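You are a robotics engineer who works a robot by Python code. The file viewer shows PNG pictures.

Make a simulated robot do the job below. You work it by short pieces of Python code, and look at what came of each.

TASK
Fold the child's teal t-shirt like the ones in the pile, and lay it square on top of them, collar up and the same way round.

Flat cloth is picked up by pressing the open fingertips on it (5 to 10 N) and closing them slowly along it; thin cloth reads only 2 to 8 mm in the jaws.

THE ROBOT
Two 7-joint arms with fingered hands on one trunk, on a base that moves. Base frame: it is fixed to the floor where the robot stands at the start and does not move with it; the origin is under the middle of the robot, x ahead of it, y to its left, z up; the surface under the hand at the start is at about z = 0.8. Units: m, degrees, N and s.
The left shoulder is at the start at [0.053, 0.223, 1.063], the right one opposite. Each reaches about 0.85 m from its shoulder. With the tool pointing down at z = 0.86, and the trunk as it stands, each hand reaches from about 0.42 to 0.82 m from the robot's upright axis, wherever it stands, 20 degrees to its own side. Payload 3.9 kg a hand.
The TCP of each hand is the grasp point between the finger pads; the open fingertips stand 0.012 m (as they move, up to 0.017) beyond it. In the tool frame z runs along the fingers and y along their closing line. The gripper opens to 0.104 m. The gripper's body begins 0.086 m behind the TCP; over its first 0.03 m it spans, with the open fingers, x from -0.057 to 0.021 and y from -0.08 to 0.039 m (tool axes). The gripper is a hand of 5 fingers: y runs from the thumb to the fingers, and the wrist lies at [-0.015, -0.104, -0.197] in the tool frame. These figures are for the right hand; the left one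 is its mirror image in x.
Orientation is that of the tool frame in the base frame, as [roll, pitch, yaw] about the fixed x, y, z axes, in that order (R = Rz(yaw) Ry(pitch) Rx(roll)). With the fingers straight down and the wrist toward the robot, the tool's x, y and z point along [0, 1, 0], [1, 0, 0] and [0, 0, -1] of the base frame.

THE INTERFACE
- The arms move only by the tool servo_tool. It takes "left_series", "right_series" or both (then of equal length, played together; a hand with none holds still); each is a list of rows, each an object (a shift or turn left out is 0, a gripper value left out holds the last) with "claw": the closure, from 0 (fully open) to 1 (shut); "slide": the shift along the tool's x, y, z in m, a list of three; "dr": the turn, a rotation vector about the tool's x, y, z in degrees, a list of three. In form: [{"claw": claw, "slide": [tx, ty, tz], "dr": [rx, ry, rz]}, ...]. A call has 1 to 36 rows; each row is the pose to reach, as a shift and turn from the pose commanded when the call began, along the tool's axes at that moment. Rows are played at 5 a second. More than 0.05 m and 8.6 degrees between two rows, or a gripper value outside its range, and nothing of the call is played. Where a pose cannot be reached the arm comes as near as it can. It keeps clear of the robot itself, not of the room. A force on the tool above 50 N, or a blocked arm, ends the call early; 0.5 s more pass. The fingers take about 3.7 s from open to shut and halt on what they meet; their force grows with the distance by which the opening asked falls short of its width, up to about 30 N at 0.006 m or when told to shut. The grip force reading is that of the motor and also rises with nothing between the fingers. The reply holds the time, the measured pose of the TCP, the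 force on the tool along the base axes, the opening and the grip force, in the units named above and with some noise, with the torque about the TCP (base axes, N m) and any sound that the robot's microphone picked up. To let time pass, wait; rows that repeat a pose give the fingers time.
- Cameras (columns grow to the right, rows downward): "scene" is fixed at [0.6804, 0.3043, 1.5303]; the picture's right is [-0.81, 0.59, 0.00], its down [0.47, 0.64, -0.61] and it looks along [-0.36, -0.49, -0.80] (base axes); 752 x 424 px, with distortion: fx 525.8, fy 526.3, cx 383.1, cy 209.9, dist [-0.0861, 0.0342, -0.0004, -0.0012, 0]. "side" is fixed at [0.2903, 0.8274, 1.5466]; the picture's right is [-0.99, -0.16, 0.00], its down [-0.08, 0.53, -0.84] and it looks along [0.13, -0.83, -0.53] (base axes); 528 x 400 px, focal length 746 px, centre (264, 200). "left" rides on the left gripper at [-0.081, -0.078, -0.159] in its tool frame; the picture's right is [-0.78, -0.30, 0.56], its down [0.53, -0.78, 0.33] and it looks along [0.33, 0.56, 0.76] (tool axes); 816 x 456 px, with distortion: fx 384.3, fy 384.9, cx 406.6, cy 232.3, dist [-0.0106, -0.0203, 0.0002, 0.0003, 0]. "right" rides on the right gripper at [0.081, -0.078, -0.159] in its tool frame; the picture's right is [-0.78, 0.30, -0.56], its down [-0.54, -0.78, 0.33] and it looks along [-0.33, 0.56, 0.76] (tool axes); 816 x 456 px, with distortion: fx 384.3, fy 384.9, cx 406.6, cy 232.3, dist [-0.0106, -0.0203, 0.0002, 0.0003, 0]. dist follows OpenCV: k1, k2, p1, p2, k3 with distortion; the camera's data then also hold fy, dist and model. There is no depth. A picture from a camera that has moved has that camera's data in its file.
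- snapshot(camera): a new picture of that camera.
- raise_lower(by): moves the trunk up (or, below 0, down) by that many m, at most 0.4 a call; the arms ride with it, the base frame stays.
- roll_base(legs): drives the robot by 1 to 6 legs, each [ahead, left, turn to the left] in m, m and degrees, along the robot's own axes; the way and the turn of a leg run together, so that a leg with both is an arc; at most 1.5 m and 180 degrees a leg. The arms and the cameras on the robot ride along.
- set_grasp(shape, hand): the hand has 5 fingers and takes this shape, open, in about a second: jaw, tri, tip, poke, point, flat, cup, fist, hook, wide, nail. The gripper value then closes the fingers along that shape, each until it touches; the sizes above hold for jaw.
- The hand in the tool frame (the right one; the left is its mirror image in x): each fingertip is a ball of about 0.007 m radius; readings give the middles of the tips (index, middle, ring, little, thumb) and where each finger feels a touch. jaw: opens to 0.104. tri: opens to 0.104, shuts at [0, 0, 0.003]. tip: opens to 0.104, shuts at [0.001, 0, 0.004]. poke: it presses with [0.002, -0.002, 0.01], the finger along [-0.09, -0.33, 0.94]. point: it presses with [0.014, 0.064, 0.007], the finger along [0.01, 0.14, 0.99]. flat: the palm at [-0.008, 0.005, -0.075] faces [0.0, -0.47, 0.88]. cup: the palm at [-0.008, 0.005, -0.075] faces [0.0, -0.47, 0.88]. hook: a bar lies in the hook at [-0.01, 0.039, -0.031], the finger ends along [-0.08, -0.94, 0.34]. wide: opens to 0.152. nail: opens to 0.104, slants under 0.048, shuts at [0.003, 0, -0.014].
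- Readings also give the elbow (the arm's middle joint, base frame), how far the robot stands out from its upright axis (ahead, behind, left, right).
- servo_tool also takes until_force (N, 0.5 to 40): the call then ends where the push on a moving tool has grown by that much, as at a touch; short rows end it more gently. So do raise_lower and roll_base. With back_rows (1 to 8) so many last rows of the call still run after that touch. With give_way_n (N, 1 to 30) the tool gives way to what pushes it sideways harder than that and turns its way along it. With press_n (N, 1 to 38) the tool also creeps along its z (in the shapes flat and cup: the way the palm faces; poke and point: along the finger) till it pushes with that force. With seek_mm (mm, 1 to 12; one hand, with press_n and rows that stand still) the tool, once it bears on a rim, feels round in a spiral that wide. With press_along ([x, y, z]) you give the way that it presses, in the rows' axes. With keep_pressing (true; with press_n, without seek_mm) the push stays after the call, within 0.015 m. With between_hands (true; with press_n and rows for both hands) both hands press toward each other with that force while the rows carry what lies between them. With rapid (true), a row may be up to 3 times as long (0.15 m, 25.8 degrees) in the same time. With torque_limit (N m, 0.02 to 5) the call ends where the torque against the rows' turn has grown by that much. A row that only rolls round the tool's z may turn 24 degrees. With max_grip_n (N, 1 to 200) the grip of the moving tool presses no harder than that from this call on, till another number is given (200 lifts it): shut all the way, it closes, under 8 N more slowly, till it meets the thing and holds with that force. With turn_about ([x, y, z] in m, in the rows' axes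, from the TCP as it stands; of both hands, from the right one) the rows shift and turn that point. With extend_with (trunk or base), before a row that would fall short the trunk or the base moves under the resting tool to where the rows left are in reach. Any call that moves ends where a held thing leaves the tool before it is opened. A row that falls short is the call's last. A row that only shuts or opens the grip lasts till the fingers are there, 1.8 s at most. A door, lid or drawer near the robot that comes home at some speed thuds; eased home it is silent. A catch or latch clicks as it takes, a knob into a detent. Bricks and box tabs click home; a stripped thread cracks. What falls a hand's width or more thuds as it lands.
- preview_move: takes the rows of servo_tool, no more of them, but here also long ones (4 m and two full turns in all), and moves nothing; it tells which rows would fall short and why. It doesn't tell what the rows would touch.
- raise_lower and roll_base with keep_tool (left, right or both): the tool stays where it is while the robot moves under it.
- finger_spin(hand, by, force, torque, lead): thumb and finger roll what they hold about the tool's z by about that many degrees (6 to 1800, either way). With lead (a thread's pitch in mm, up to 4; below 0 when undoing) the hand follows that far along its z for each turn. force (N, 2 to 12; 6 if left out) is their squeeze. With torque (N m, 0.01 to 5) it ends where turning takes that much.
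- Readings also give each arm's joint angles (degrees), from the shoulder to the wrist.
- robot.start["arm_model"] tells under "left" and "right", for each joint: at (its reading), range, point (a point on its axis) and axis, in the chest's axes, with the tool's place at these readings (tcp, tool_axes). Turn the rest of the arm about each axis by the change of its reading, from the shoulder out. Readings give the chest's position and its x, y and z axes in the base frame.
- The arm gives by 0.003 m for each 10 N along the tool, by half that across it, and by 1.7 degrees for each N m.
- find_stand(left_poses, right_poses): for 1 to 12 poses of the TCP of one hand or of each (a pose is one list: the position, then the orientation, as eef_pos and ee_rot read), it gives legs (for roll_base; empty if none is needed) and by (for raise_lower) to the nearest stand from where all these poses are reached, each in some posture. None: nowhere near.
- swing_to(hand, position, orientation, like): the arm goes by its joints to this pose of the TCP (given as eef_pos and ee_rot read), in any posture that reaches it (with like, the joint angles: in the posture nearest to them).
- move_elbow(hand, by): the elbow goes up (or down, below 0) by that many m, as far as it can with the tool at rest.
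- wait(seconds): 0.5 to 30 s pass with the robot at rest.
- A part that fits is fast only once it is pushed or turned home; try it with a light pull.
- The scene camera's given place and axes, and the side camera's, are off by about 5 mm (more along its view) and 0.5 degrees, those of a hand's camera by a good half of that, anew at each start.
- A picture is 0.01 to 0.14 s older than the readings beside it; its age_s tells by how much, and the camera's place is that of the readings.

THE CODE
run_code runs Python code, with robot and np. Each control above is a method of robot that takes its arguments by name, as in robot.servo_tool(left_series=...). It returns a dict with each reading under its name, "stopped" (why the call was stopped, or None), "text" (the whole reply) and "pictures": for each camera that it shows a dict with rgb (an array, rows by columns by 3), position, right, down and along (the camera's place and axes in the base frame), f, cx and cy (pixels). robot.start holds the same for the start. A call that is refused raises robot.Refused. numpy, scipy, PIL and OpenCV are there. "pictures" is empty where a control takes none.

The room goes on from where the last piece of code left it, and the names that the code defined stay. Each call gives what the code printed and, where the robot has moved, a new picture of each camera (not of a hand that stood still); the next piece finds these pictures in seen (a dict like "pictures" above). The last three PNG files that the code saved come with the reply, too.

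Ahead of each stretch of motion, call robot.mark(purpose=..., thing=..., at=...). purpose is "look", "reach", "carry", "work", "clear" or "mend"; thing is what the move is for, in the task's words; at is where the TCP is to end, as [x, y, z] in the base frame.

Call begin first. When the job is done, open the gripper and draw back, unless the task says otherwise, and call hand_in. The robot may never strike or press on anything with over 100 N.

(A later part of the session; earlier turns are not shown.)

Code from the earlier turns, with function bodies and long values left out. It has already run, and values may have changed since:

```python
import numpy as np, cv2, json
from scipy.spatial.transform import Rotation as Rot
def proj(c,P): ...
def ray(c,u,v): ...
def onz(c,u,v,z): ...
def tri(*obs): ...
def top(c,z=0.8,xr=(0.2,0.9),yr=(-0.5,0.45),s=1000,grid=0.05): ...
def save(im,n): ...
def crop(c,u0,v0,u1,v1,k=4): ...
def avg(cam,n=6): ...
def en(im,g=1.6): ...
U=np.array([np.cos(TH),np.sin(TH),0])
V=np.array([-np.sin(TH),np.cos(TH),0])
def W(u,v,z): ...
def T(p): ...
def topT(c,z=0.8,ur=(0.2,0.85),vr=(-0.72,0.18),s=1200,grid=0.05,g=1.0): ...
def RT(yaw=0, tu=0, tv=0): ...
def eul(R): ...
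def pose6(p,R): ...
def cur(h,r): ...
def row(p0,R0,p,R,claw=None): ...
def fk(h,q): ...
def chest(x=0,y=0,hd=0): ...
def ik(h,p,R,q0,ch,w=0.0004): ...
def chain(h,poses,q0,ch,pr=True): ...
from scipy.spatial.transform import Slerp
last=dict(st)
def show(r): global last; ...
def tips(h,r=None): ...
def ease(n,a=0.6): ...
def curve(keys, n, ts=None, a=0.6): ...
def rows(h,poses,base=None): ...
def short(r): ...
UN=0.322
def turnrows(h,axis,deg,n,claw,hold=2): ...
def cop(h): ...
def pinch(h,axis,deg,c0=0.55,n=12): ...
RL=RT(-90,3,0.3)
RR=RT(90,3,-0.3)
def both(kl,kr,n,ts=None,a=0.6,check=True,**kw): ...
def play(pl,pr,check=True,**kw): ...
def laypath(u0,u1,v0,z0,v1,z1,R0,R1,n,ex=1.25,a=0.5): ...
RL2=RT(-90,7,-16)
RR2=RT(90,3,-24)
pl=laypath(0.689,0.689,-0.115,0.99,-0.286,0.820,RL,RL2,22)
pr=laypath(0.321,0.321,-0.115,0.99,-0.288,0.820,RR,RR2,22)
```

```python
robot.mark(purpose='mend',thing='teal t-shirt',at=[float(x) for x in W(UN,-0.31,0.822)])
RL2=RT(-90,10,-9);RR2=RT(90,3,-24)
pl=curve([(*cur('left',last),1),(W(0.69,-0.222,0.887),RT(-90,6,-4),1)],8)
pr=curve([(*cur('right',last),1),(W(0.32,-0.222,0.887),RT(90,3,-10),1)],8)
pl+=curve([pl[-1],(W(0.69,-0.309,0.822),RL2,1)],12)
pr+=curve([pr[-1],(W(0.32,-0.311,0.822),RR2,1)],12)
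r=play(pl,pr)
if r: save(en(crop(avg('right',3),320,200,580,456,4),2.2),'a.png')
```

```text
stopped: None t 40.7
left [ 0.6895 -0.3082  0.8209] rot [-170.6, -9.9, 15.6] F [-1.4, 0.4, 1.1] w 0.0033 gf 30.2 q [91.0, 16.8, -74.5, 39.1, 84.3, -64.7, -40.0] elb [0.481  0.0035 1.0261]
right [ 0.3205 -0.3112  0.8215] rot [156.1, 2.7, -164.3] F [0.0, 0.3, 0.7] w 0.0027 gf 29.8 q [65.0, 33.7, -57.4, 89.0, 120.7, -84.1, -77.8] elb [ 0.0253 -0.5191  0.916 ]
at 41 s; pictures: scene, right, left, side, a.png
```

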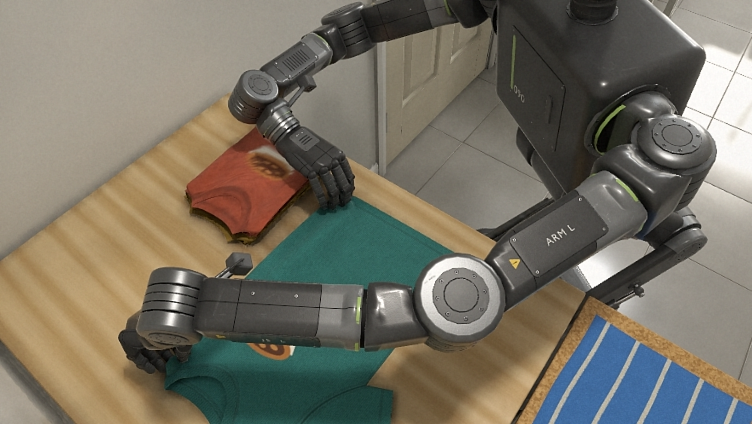

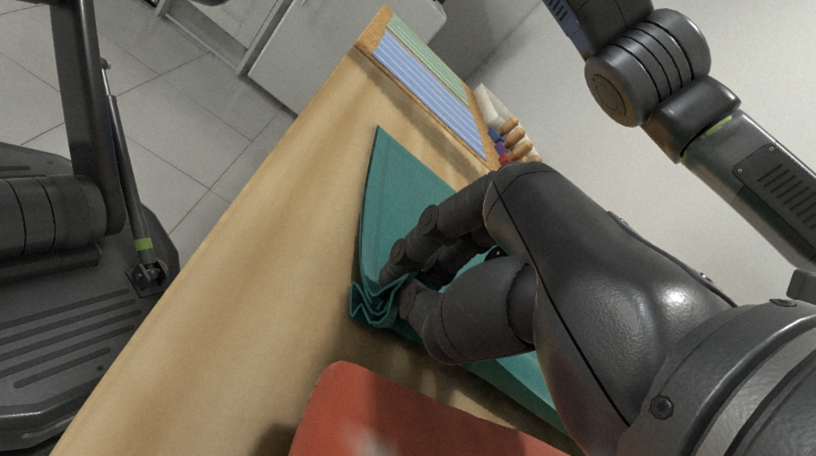

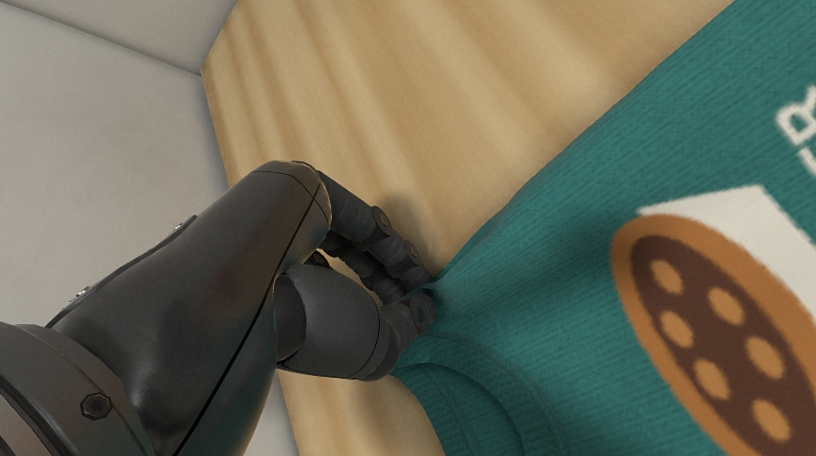

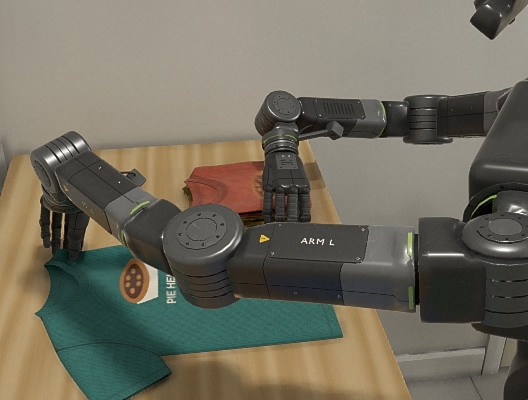

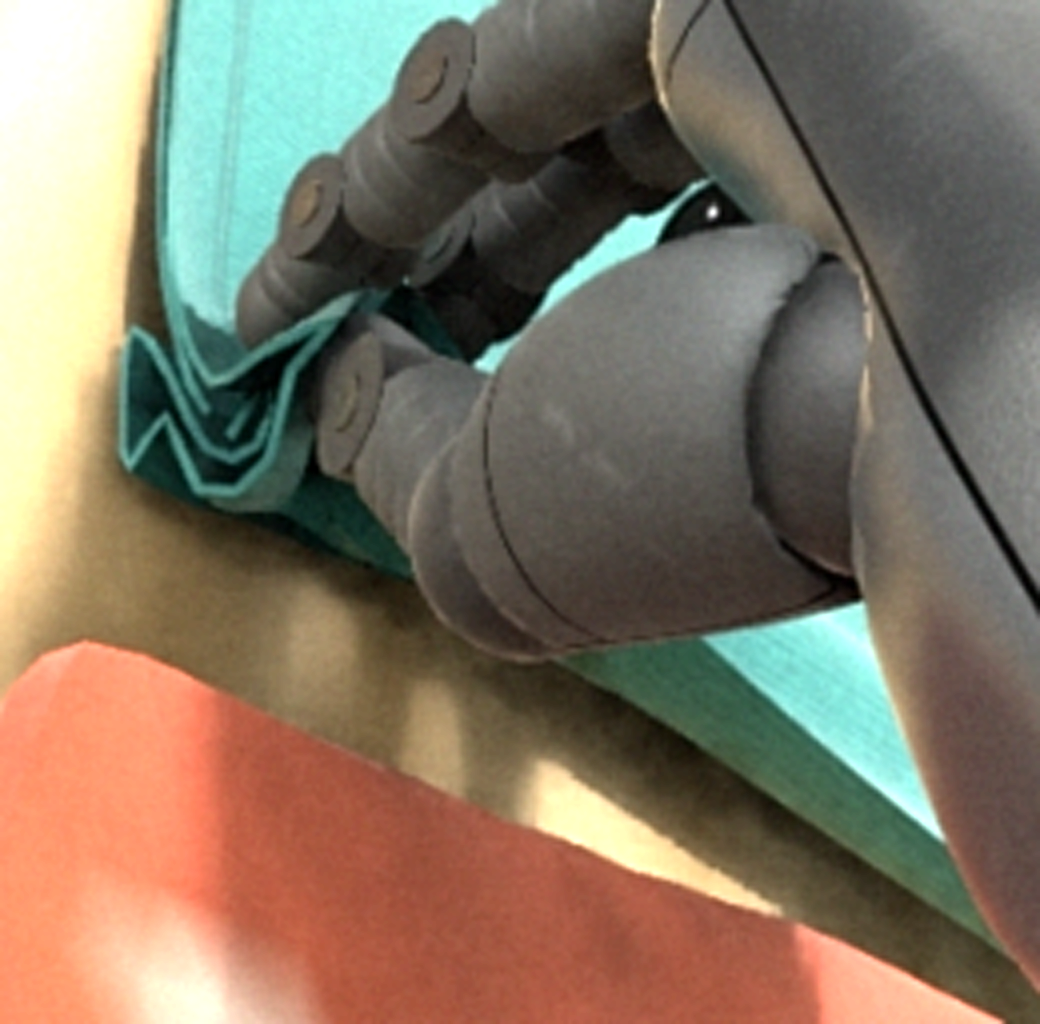

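```python
robot.mark(purpose='clear',thing='teal t-shirt',at=[float(x) for x in W(UN,-0.25,0.89)])
pl=curve([(*cur('left',last),1),(W(0.69,-0.321,0.826),RL2,0.70),(W(0.69,-0.326,0.850),RT(-90,10,-4),0.6),(W(0.69,-0.25,0.90),RT(-90,5,0),0.55)],17,ts=[0,7,11,17],a=0.2)
pr=curve([(*cur('right',last),1),(W(0.32,-0.320,0.830),RT(90,3,-20),0.70),(W(0.32,-0.326,0.855),RT(90,3,-12),0.6),(W(0.32,-0.25,0.90),RT(90,3,0),0.55)],17,ts=[0,7,11,17],a=0.2)
r=play(pl,pr)
if r:
    save(en(crop(avg('right',3),200,200,560,456,4),1.8),'a.png')
    save(np.hstack([topT(r['pictures'][k],0.805,(0.25,0.78),(-0.42,0.02),1200,g=1.3) for k in('scene','left','side')]),'b.png')
```

```text
stopped: None t 45.2
left [ 0.6897 -0.2511  0.9006] rot [-179.9, -5.0, 16.8] F [-0.1, 0.1, 0.0] w 0.0456 gf 0.0 q [92.9, 32.2, -68.2, 56.1, 92.5, -69.4, -37.2] elb [0.5042 0.0895 1.0409]
right [ 0.3198 -0.2501  0.9009] rot [179.6, 3.0, -163.1] F [-0.1, -0.2, -0.2] w 0.0453 gf 0.2 q [83.2, 26.2, -63.7, 105.2, 107.2, -84.7, -47.8] elb [ 0.0908 -0.5171  0.99  ]
Traceback (most recent call last):
  File "code19", line 8, in <module>
    save(np.hstack([topT(r['pictures'][k],0.805,(0.25,0.78),(-0.42,0.02),1200,g=1.3) for k in('scene','left','side')]),'b.png')
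                         ~~~~~~~~~~~~~^^^
KeyError: 'scene'
at 45 s; pictures: scene, right, left, side, a.png
```

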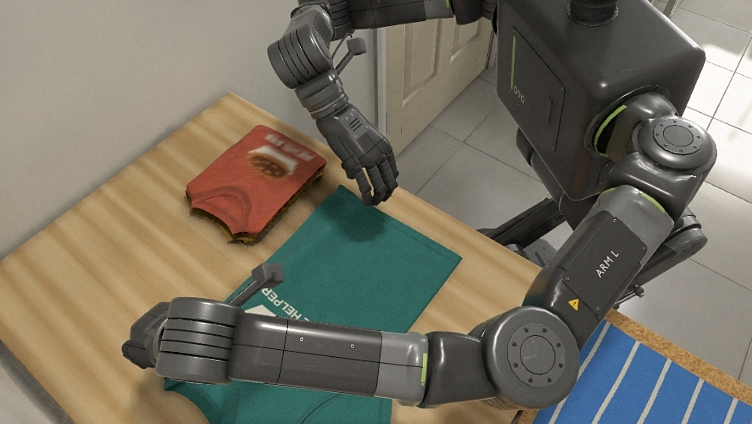

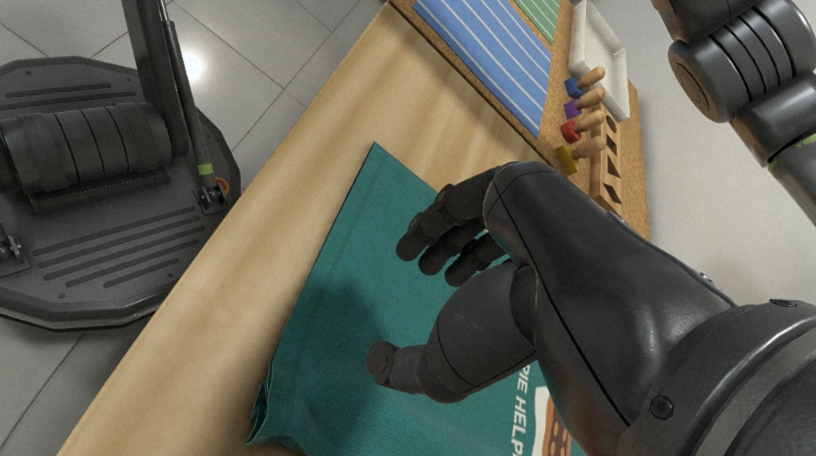

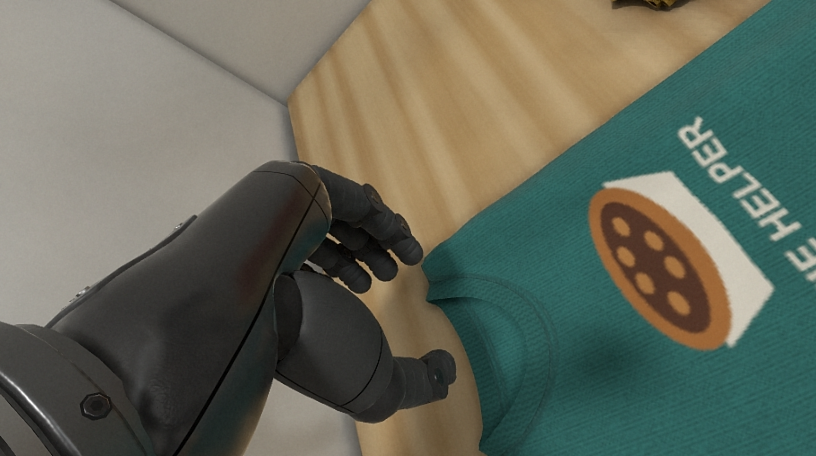

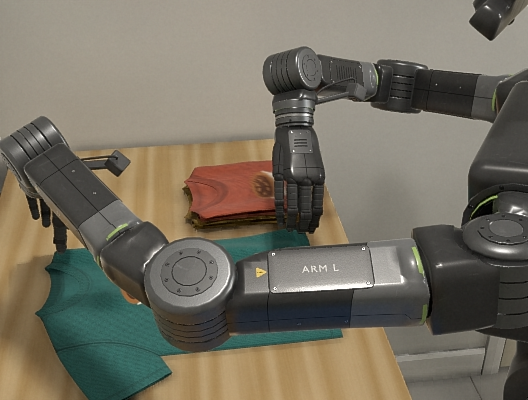

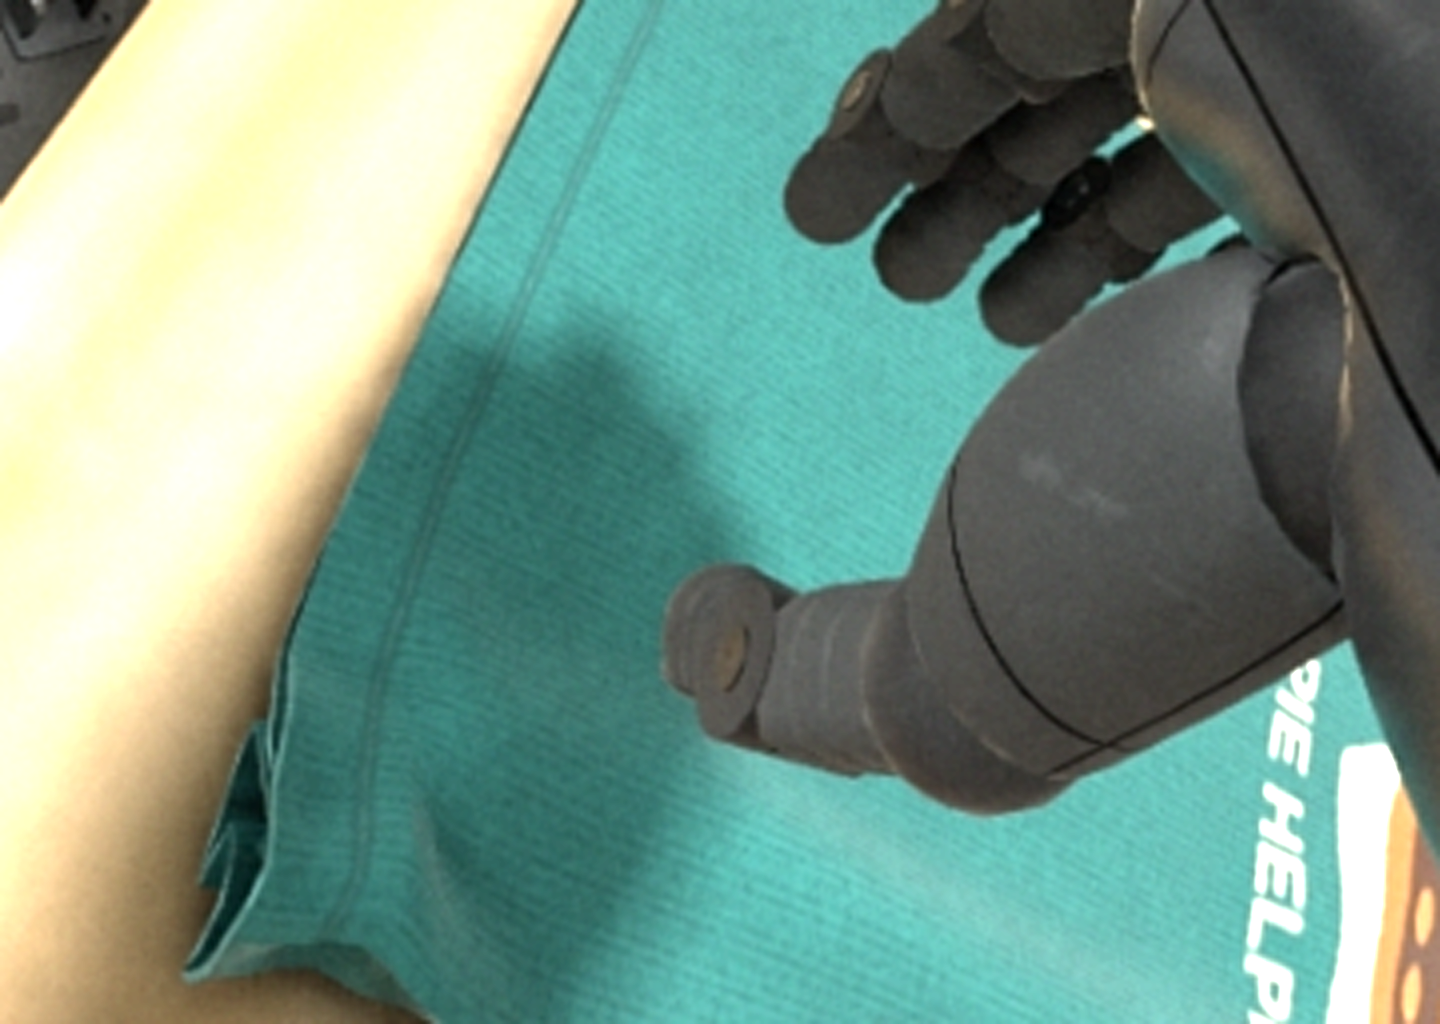

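```python
save(np.hstack([topT(seen[k],0.805,(0.25,0.78),(-0.42,0.02),1200,g=1.3) for k in('scene','left','right')]),'b.png')
save(en(crop(avg('scene',4),250,160,480,300,6),1.5),'a.png')
```

```text
at 45 s; pictures: b.png, a.png
```

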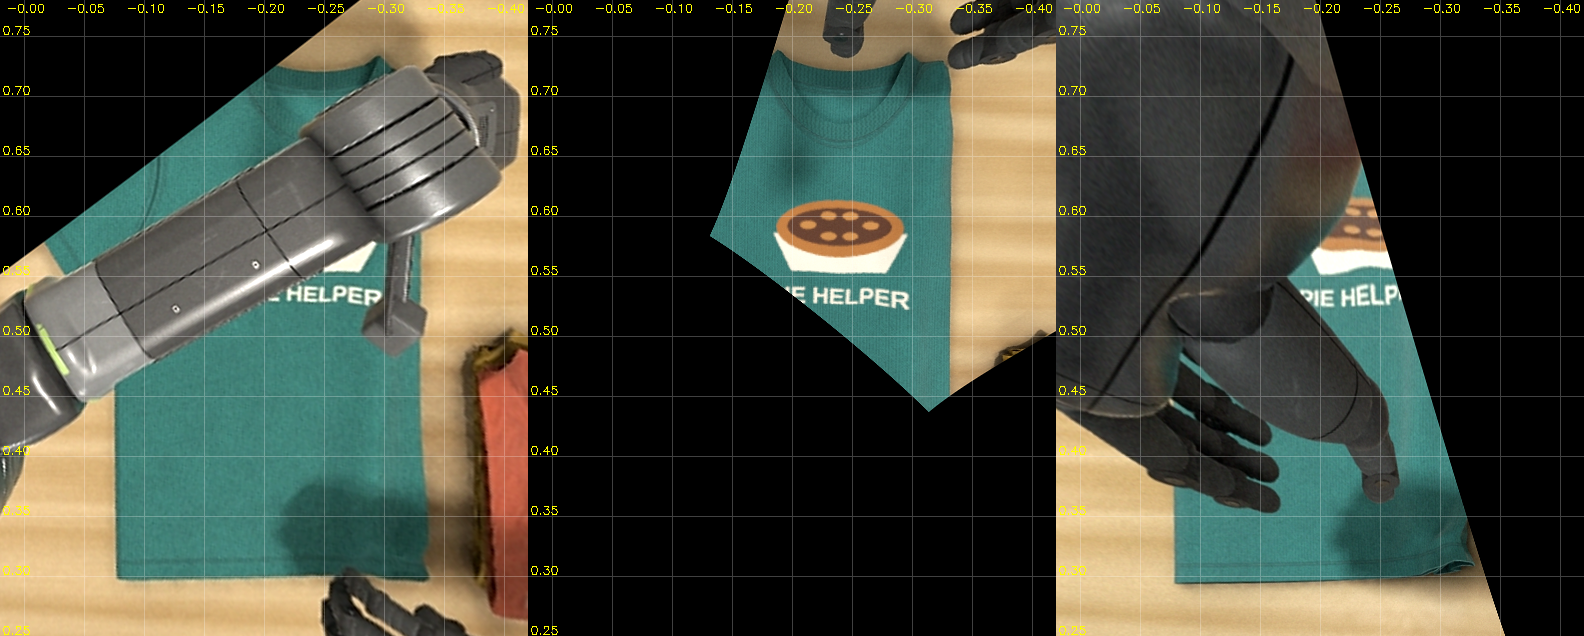

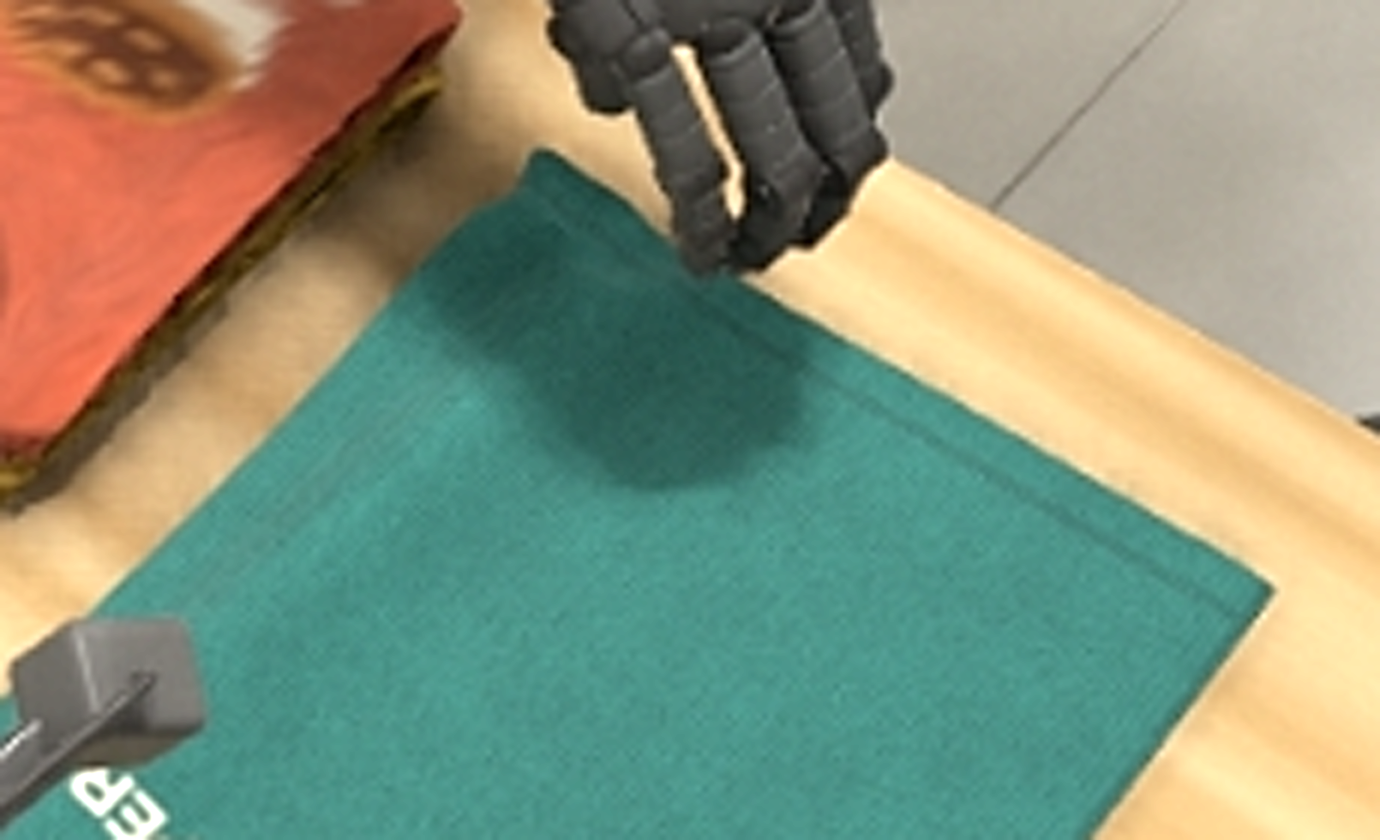

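```python
VF=-0.155; UN=0.325; UF=0.686
RL=RT(-90,3,0.4); RR=RT(90,3,-0.3)
robot.mark(purpose='reach',thing='teal t-shirt',at=[float(x) for x in W(UN,VF,0.813)])
r=both([(W(UF,-0.175,0.865),RL,0.55),(W(UF,VF,0.817),RL,0.55)],[(W(UN,-0.175,0.865),RR,0.55),(W(UN,VF,0.817),RR,0.55)],10)
r=robot.servo_tool(left_series=[{'claw':0.55}]*4,right_series=[{'claw':0.55}]*4,press_n=7); show(r)
print(cop('left'),cop('right')); print(tips('left'));print(tips('right'))
```

```text
stopped: None t 48.3
left [ 0.6862 -0.1542  0.8164] rot [179.9, -3.1, 17.2] F [-0.1, 0.1, 0.1] w 0.0456 gf 0.0 q [80.6, 47.8, -66.9, 69.9, 96.2, -63.2, -41.2] elb [0.493  0.1828 0.997 ]
right [ 0.3252 -0.1555  0.8167] rot [179.6, 3.0, -163.1] F [0.0, 0.1, -0.2] w 0.0453 gf 0.0 q [76.3, 16.6, -74.1, 107.1, 93.2, -73.6, -40.9] elb [ 0.1242 -0.4761  0.946 ]
stopped: None t 49.2
left [ 0.6863 -0.1548  0.8131] rot [179.5, -3.2, 17.3] F [-1.6, 0.6, 7.0] w 0.0459 gf 0.1 q [79.9, 47.5, -66.6, 69.3, 96.3, -62.6, -42.0] elb [0.4927 0.1819 0.995 ]
right [ 0.3249 -0.1549  0.8132] rot [179.7, 3.2, -163.2] F [0.1, -0.6, 8.5] w 0.0462 gf 0.0 q [75.9, 16.5, -74.4, 106.8, 92.7, -73.3, -41.4] elb [ 0.1236 -0.4749  0.944 ]
[-0.0035 -0.0116  0.001 ] [-0.0028 -0.0126 -0.0009]
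[[ 0.6809 -0.1835  0.8089]
 [ 0.6978 -0.1842  0.8098]
 [ 0.7145 -0.1853  0.8143]
 [ 0.7291 -0.1864  0.8277]
 [ 0.6864 -0.1242  0.8095]]
[[ 0.3197 -0.1253  0.8087]
 [ 0.3361 -0.1236  0.8102]
 [ 0.353  -0.1238  0.8152]
 [ 0.3679 -0.1219  0.8272]
 [ 0.3252 -0.1867  0.8101]]
at 49 s; pictures: scene, right, left, side
```

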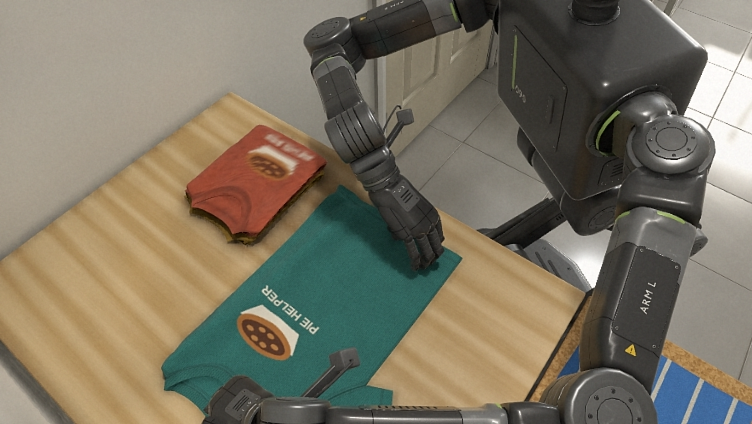

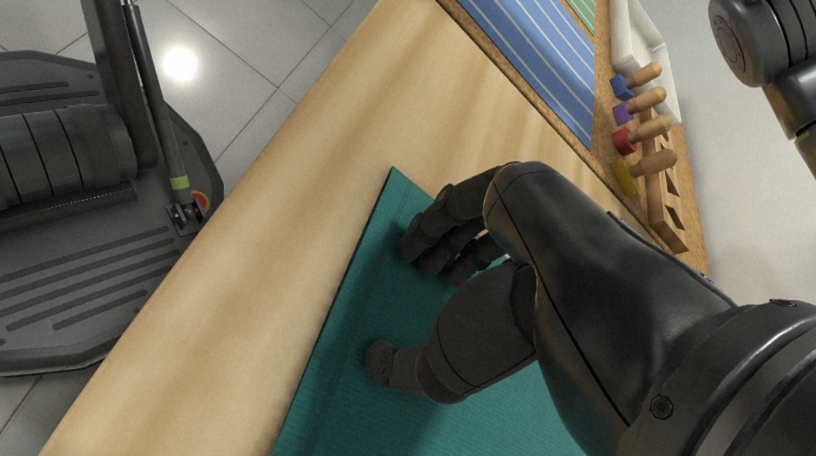

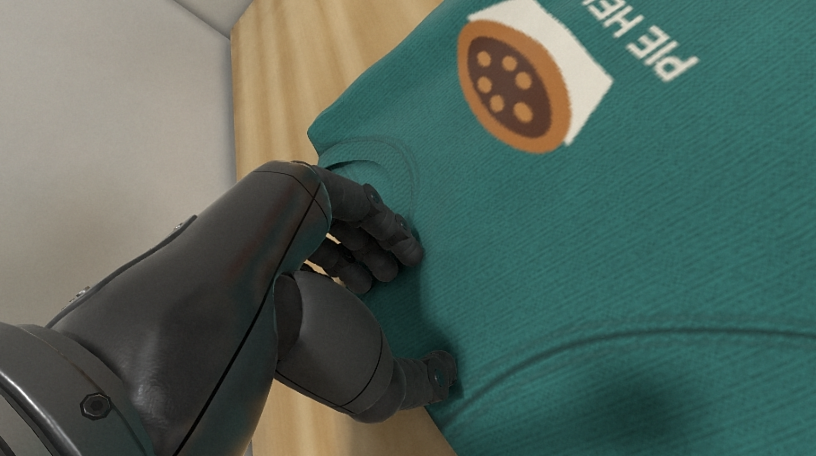

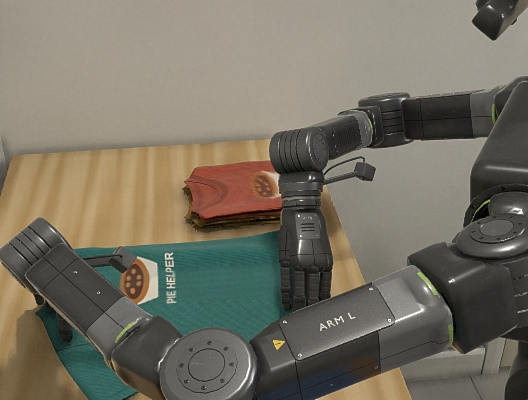

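```python
def pinch2(h,shift,c0=0.55,n=12):
    p,R=cur(h,last); out=[]
    for k in list(np.linspace(0,1,n+1)[1:])+[1]:
        out.append({'claw':float(c0+(1-c0)*k),'slide':[float(x) for x in R.T@shift*min(1,k*1.1)]})
    return out
robot.mark(purpose='work',thing='teal t-shirt',at=[float(x) for x in W(UN,-0.322,0.995)])
r=robot.servo_tool(left_series=pinch2('left',-0.018*V),right_series=pinch2('right',-0.018*V),press_n=7); show(r)
save(en(crop(robot.snapshot(camera='right')['pictures']['right'],290,170,490,400,4),1.8),'a.png')
if min(r['left_gripper_width'],r['right_gripper_width'])>0.002:
    r=both([(W(UF+0.001,-0.185,0.838),RL,1),(W(UF+0.002,-0.255,0.905),RT(-90,4,2),1),(W(UF+0.002,-0.322,0.995),RT(-90,6,4),1)],
           [(W(UN-0.001,-0.185,0.838),RR,1),(W(UN-0.002,-0.255,0.905),RR,1),(W(UN-0.002,-0.322,0.995),RT(90,3,2),1)],20,ts=[0,3,10,18])
    save(en(crop(robot.snapshot(camera='right')['pictures']['right'],200,200,600,456,4),1.8),'b.png')
```

```text
stopped: None t 52.4
left [ 0.6884 -0.1725  0.8131] rot [179.1, -3.1, 17.2] F [1.6, 0.5, 7.9] w 0.0057 gf 29.9 q [80.5, 44.8, -66.5, 66.7, 95.8, -62.7, -42.0] elb [0.4963 0.1662 0.994 ]
right [ 0.3267 -0.1722  0.8128] rot [179.3, 3.1, -163.2] F [0.4, 0.1, 9.0] w 0.0075 gf 30.6 q [75.6, 18.7, -73.4, 106.2, 94.3, -74.0, -44.1] elb [ 0.1149 -0.4827  0.944 ]
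stopped: stopped in row 8 (right hand): the held thing left the tool; the commanded pose is now the measured one t 54.9
left [ 0.6846 -0.2068  0.8551] rot [179.6, -3.3, 17.0] F [-0.2, 0.0, 0.0] w 0.0015 gf 30.2 q [85.7, 40.2, -66.3, 64.6, 93.5, -66.6, -37.8] elb [0.5021 0.1372 1.012 ]
right [ 0.3217 -0.2073  0.8576] rot [-180.0, 3.1, -162.8] F [0.0, -0.4, -0.1] w 0.0003 gf 30.5 q [79.6, 22.2, -68.6, 107.2, 100.4, -79.3, -44.9] elb [ 0.1052 -0.5006  0.968 ]
at 55 s; pictures: scene, right, left, side, a.png, b.png
```

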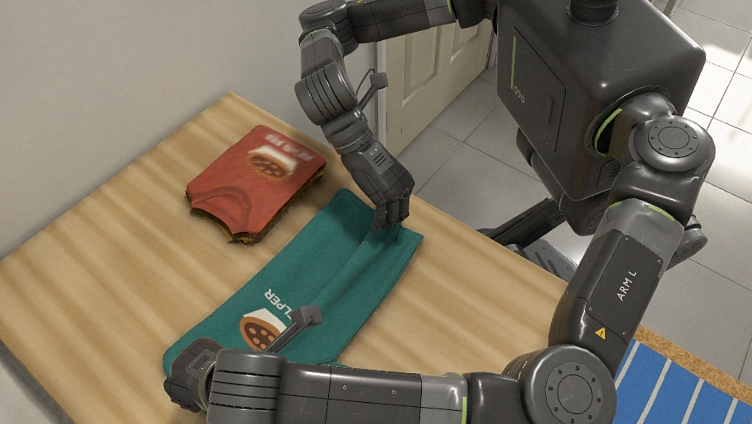

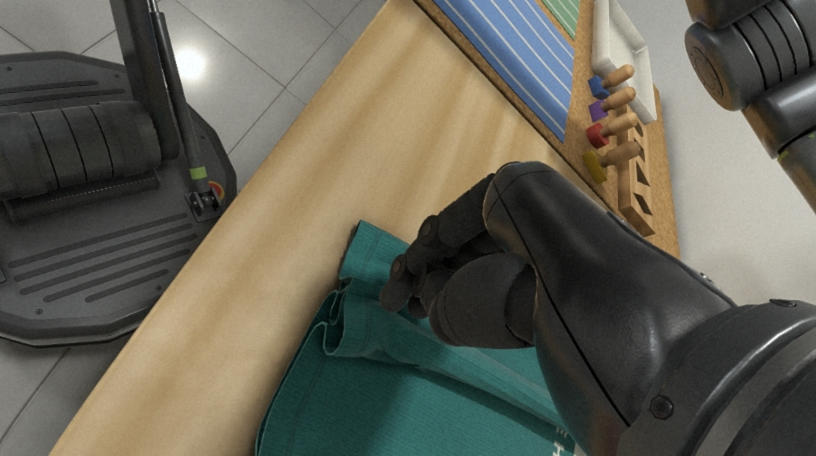

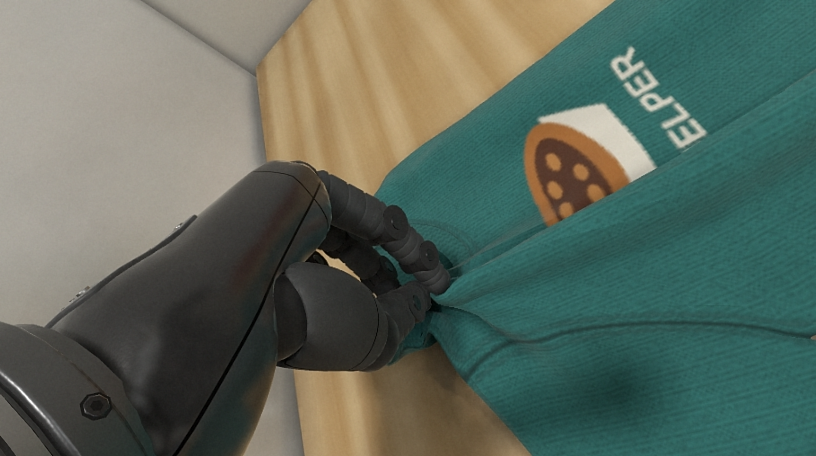

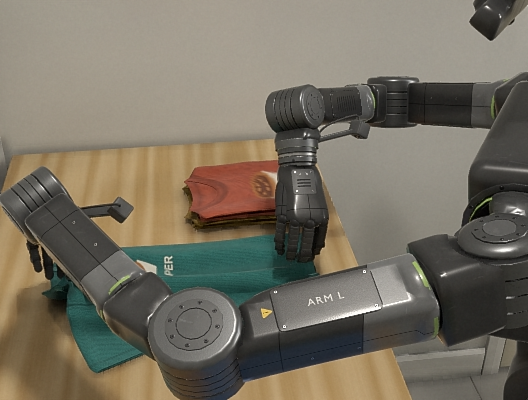

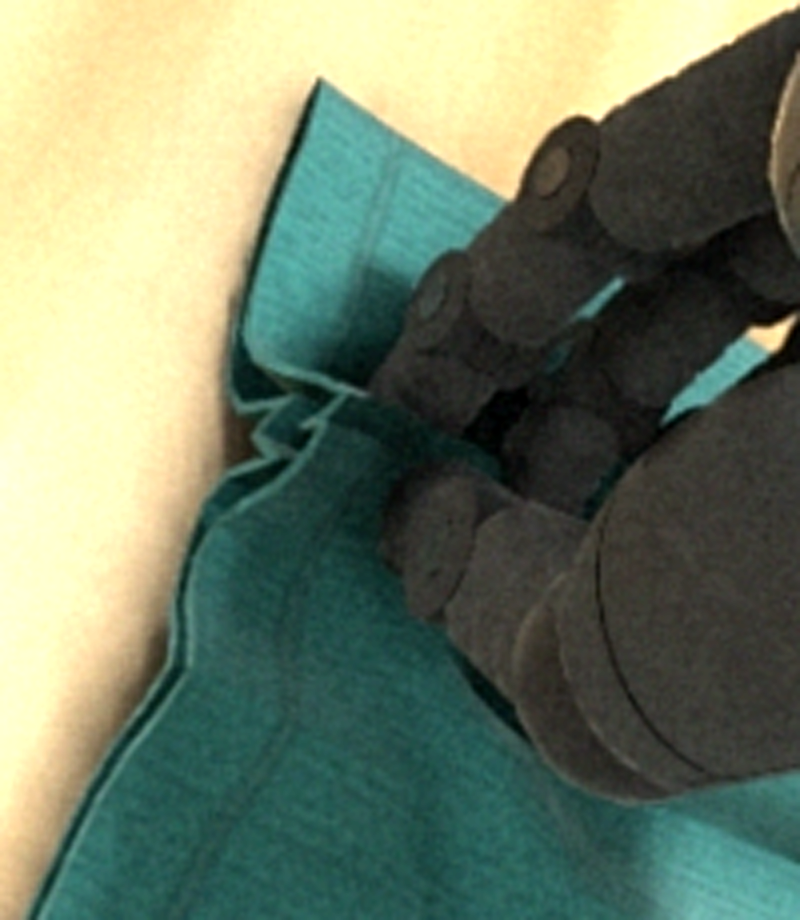

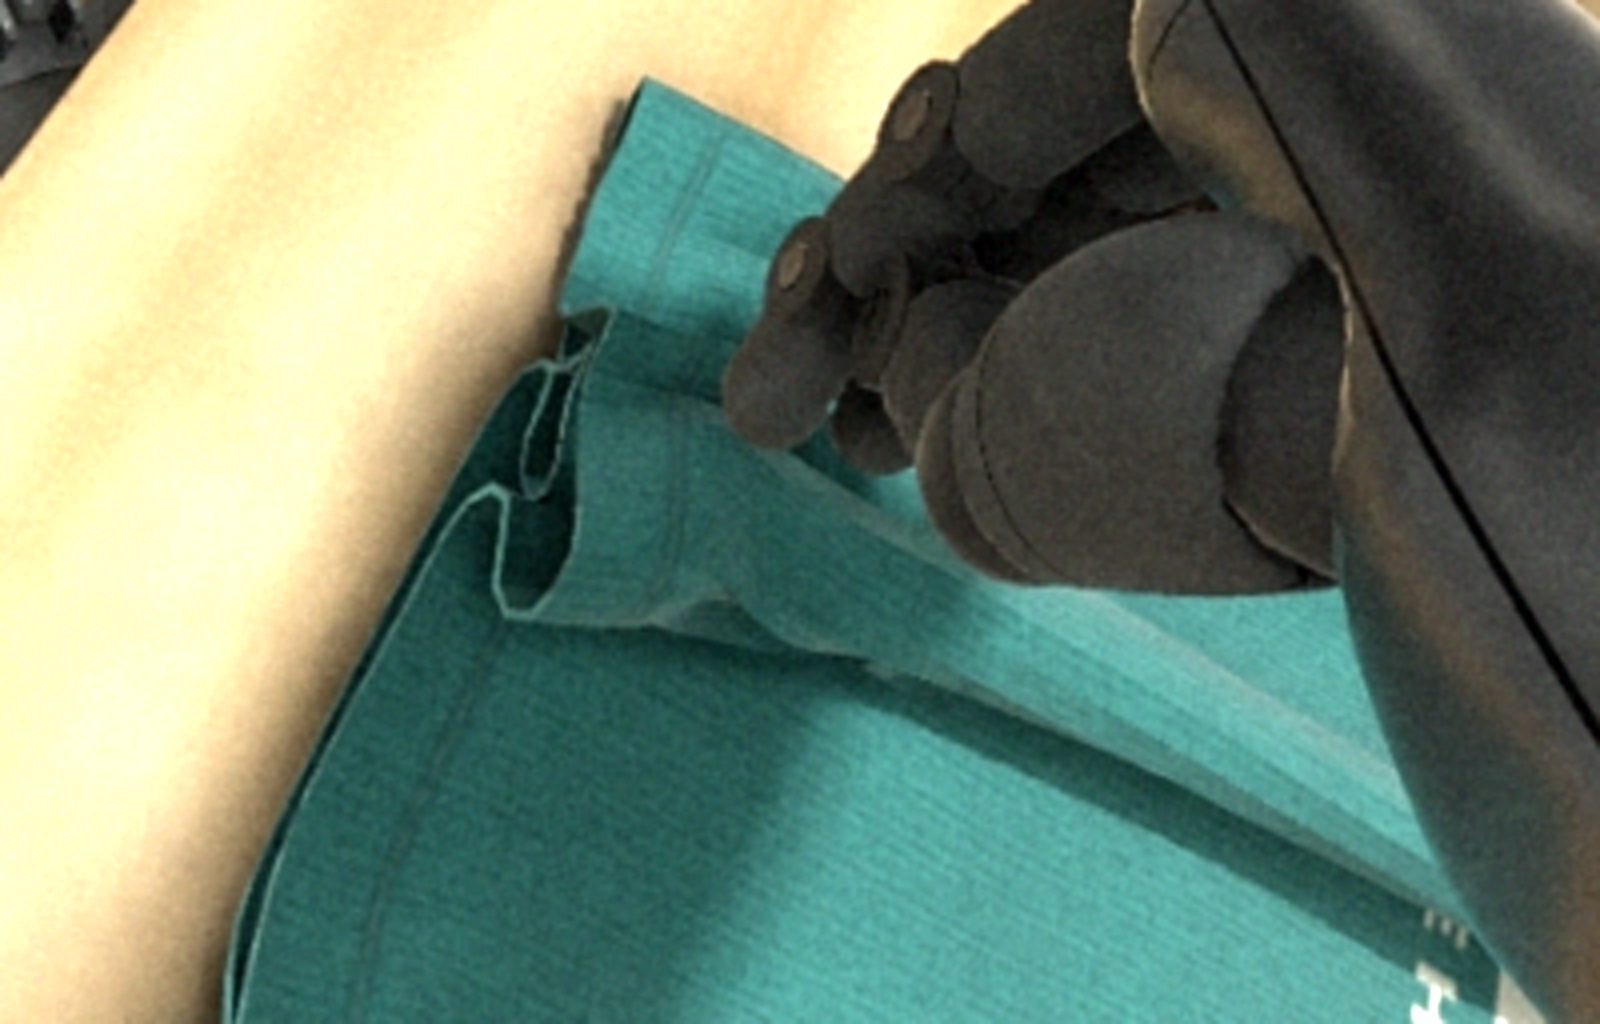

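```python
print(last['left_fingertips']);print(last['right_fingertips'])
print([l for l in last['text'].split('\n') if 'touch' in l or 'feel' in l or 'hold' in l])
c=seen['right'];s=seen['scene']
print('corner',T(onz(c,361,220,0.803)),T(onz(s,423,235,0.803)),'crease',T(onz(s,341,188,0.81)))
for n,p in dict(rlobe=(330,354),llobe=(352,278),rneck=(324,322),lneck=(340,277)).items(): print(n,[T(onz(c,*p,z)) for z in(0.805,0.815,0.825)])
save(np.hstack([topT(seen[k],0.808,(0.25,0.78),(-0.42,0.02),1200,g=1.3) for k in('scene','left','right')]),'b.png')
save(en(crop(avg('scene',4),290,170,460,300,7),1.5),'a.png')
save(en(crop(seen['left'],330,200,560,380,5),1.8),'c.png')
```

```text
[[-0.0138, 0.0072, 0.0032], [0.0109, 0.0095, 0.0028], [0.0279, 0.0039, 0.0014], [0.0428, 0.0048, -0.0115], [-0.0035, 0.0045, -0.0002]]
[[0.0061, -0.0029, 0.0006], [-0.0102, 0.0024, 0.001], [-0.0279, 0.0031, 0.001], [-0.0431, 0.0052, -0.0121], [-0.0013, 0.0202, -0.0109]]
[]
corner [ 0.3024 -0.1433  0.803 ] [ 0.2978 -0.1543  0.803 ] crease [ 0.3054 -0.3258  0.81  ]
rlobe [array([ 0.3196, -0.231 ,  0.805 ]), array([ 0.3155, -0.2337,  0.815 ]), array([ 0.3113, -0.2363,  0.825 ])]
llobe [array([ 0.313 , -0.1841,  0.805 ]), array([ 0.3091, -0.189 ,  0.815 ]), array([ 0.3053, -0.1939,  0.825 ])]
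rneck [array([ 0.3083, -0.2169,  0.805 ]), array([ 0.3047, -0.2202,  0.815 ]), array([ 0.3011, -0.2235,  0.825 ])]
lneck [array([ 0.3055, -0.1879,  0.805 ]), array([ 0.302 , -0.1926,  0.815 ]), array([ 0.2985, -0.1973,  0.825 ])]
at 55 s; pictures: b.png, a.png, c.png
```

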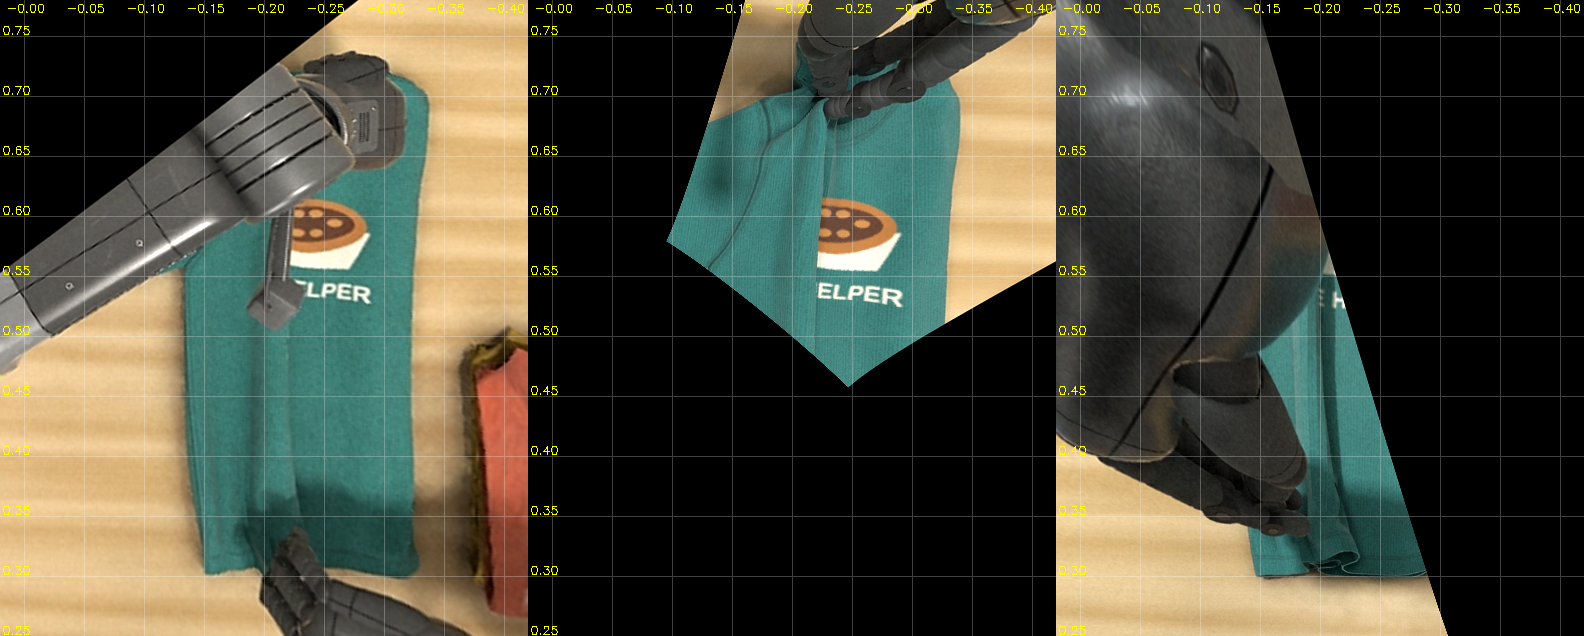

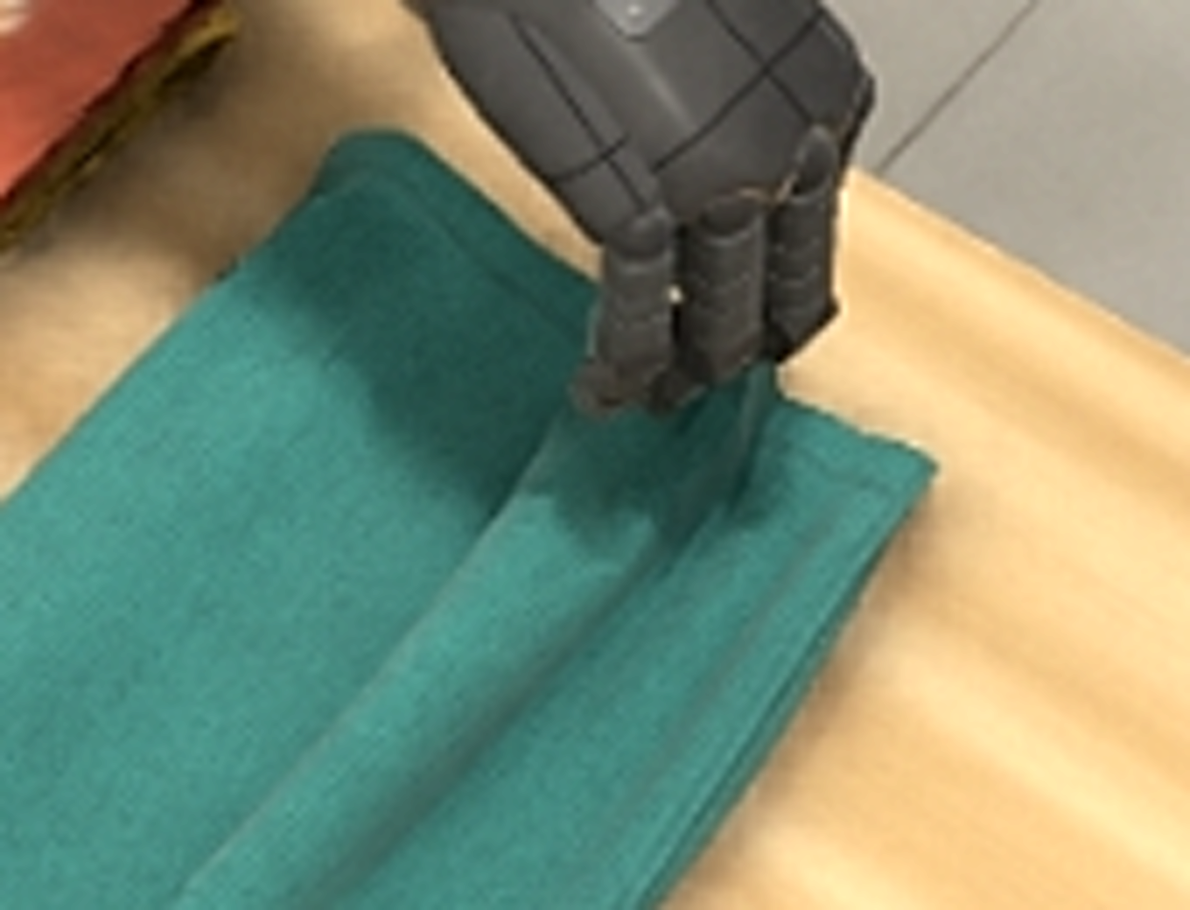

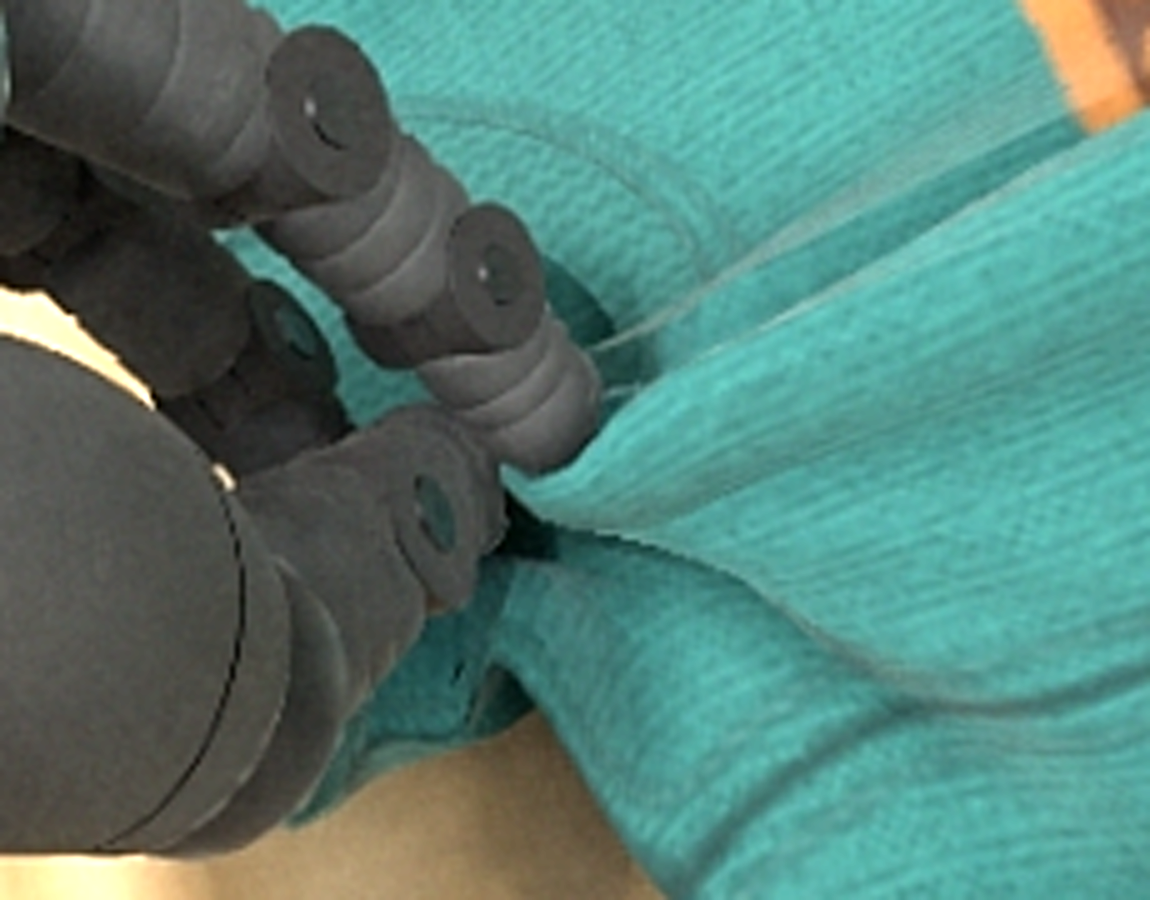

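```python
robot.mark(purpose='mend',thing='teal t-shirt',at=[float(x) for x in W(0.328,-0.098,0.811)])
pr=curve([(*cur('right',last),1),(W(0.326,-0.178,0.842),RR,1),(W(0.327,-0.168,0.815),RR,1)],7)
r=robot.servo_tool(left_series=[{'claw':1.0}]*7,right_series=rows('right',pr),max_grip_n=12); show(r)
print(r['left_fingertips'])
p,R=cur('right',last)
rr=[{'claw':1.0}]*3+[{'claw':1.0,'slide':[float(x) for x in R.T@(V*0.070*k-U*0.003*k)]} for k in ease(9)]
r=robot.servo_tool(right_series=rr,press_n=3); show(r)
```

```text
stopped: None t 57.1
left [ 0.6847 -0.2063  0.8547] rot [179.5, -3.3, 17.0] F [-0.3, 0.0, -0.1] w 0.0 gf 11.9 q [85.6, 40.2, -66.3, 64.7, 93.5, -66.5, -37.7] elb [0.5011 0.1375 1.011 ]
right [ 0.3273 -0.1671  0.8151] rot [-180.0, 3.0, -162.8] F [-0.2, 0.0, -0.2] w 0.0 gf 12.2 q [75.8, 17.4, -73.1, 106.3, 93.6, -75.0, -43.0] elb [ 0.1205 -0.4781  0.944 ]
[[-0.0071, 0.0105, 0.0052], [0.0119, 0.0111, 0.0052], [0.028, 0.0025, 0.001], [0.0428, 0.0048, -0.0115], [0.0004, 0.0049, -0.0004]]
stopped: None t 60.0
left [ 0.6846 -0.2063  0.8547] rot [179.5, -3.3, 17.0] F [-0.6, 0.0, -0.1] w 0.0 gf 12.3 q [85.6, 40.2, -66.3, 64.7, 93.5, -66.5, -37.7] elb [0.5011 0.1375 1.011 ]
right [ 0.3245 -0.0977  0.8133] rot [-180.0, 3.0, -162.8] F [0.9, -0.9, 2.8] w 0.0 gf 11.9 q [75.5, 8.4, -76.3, 106.6, 87.6, -72.6, -33.7] elb [ 0.1551 -0.4406  0.938 ]
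at 60 s; pictures: scene, right, side
```

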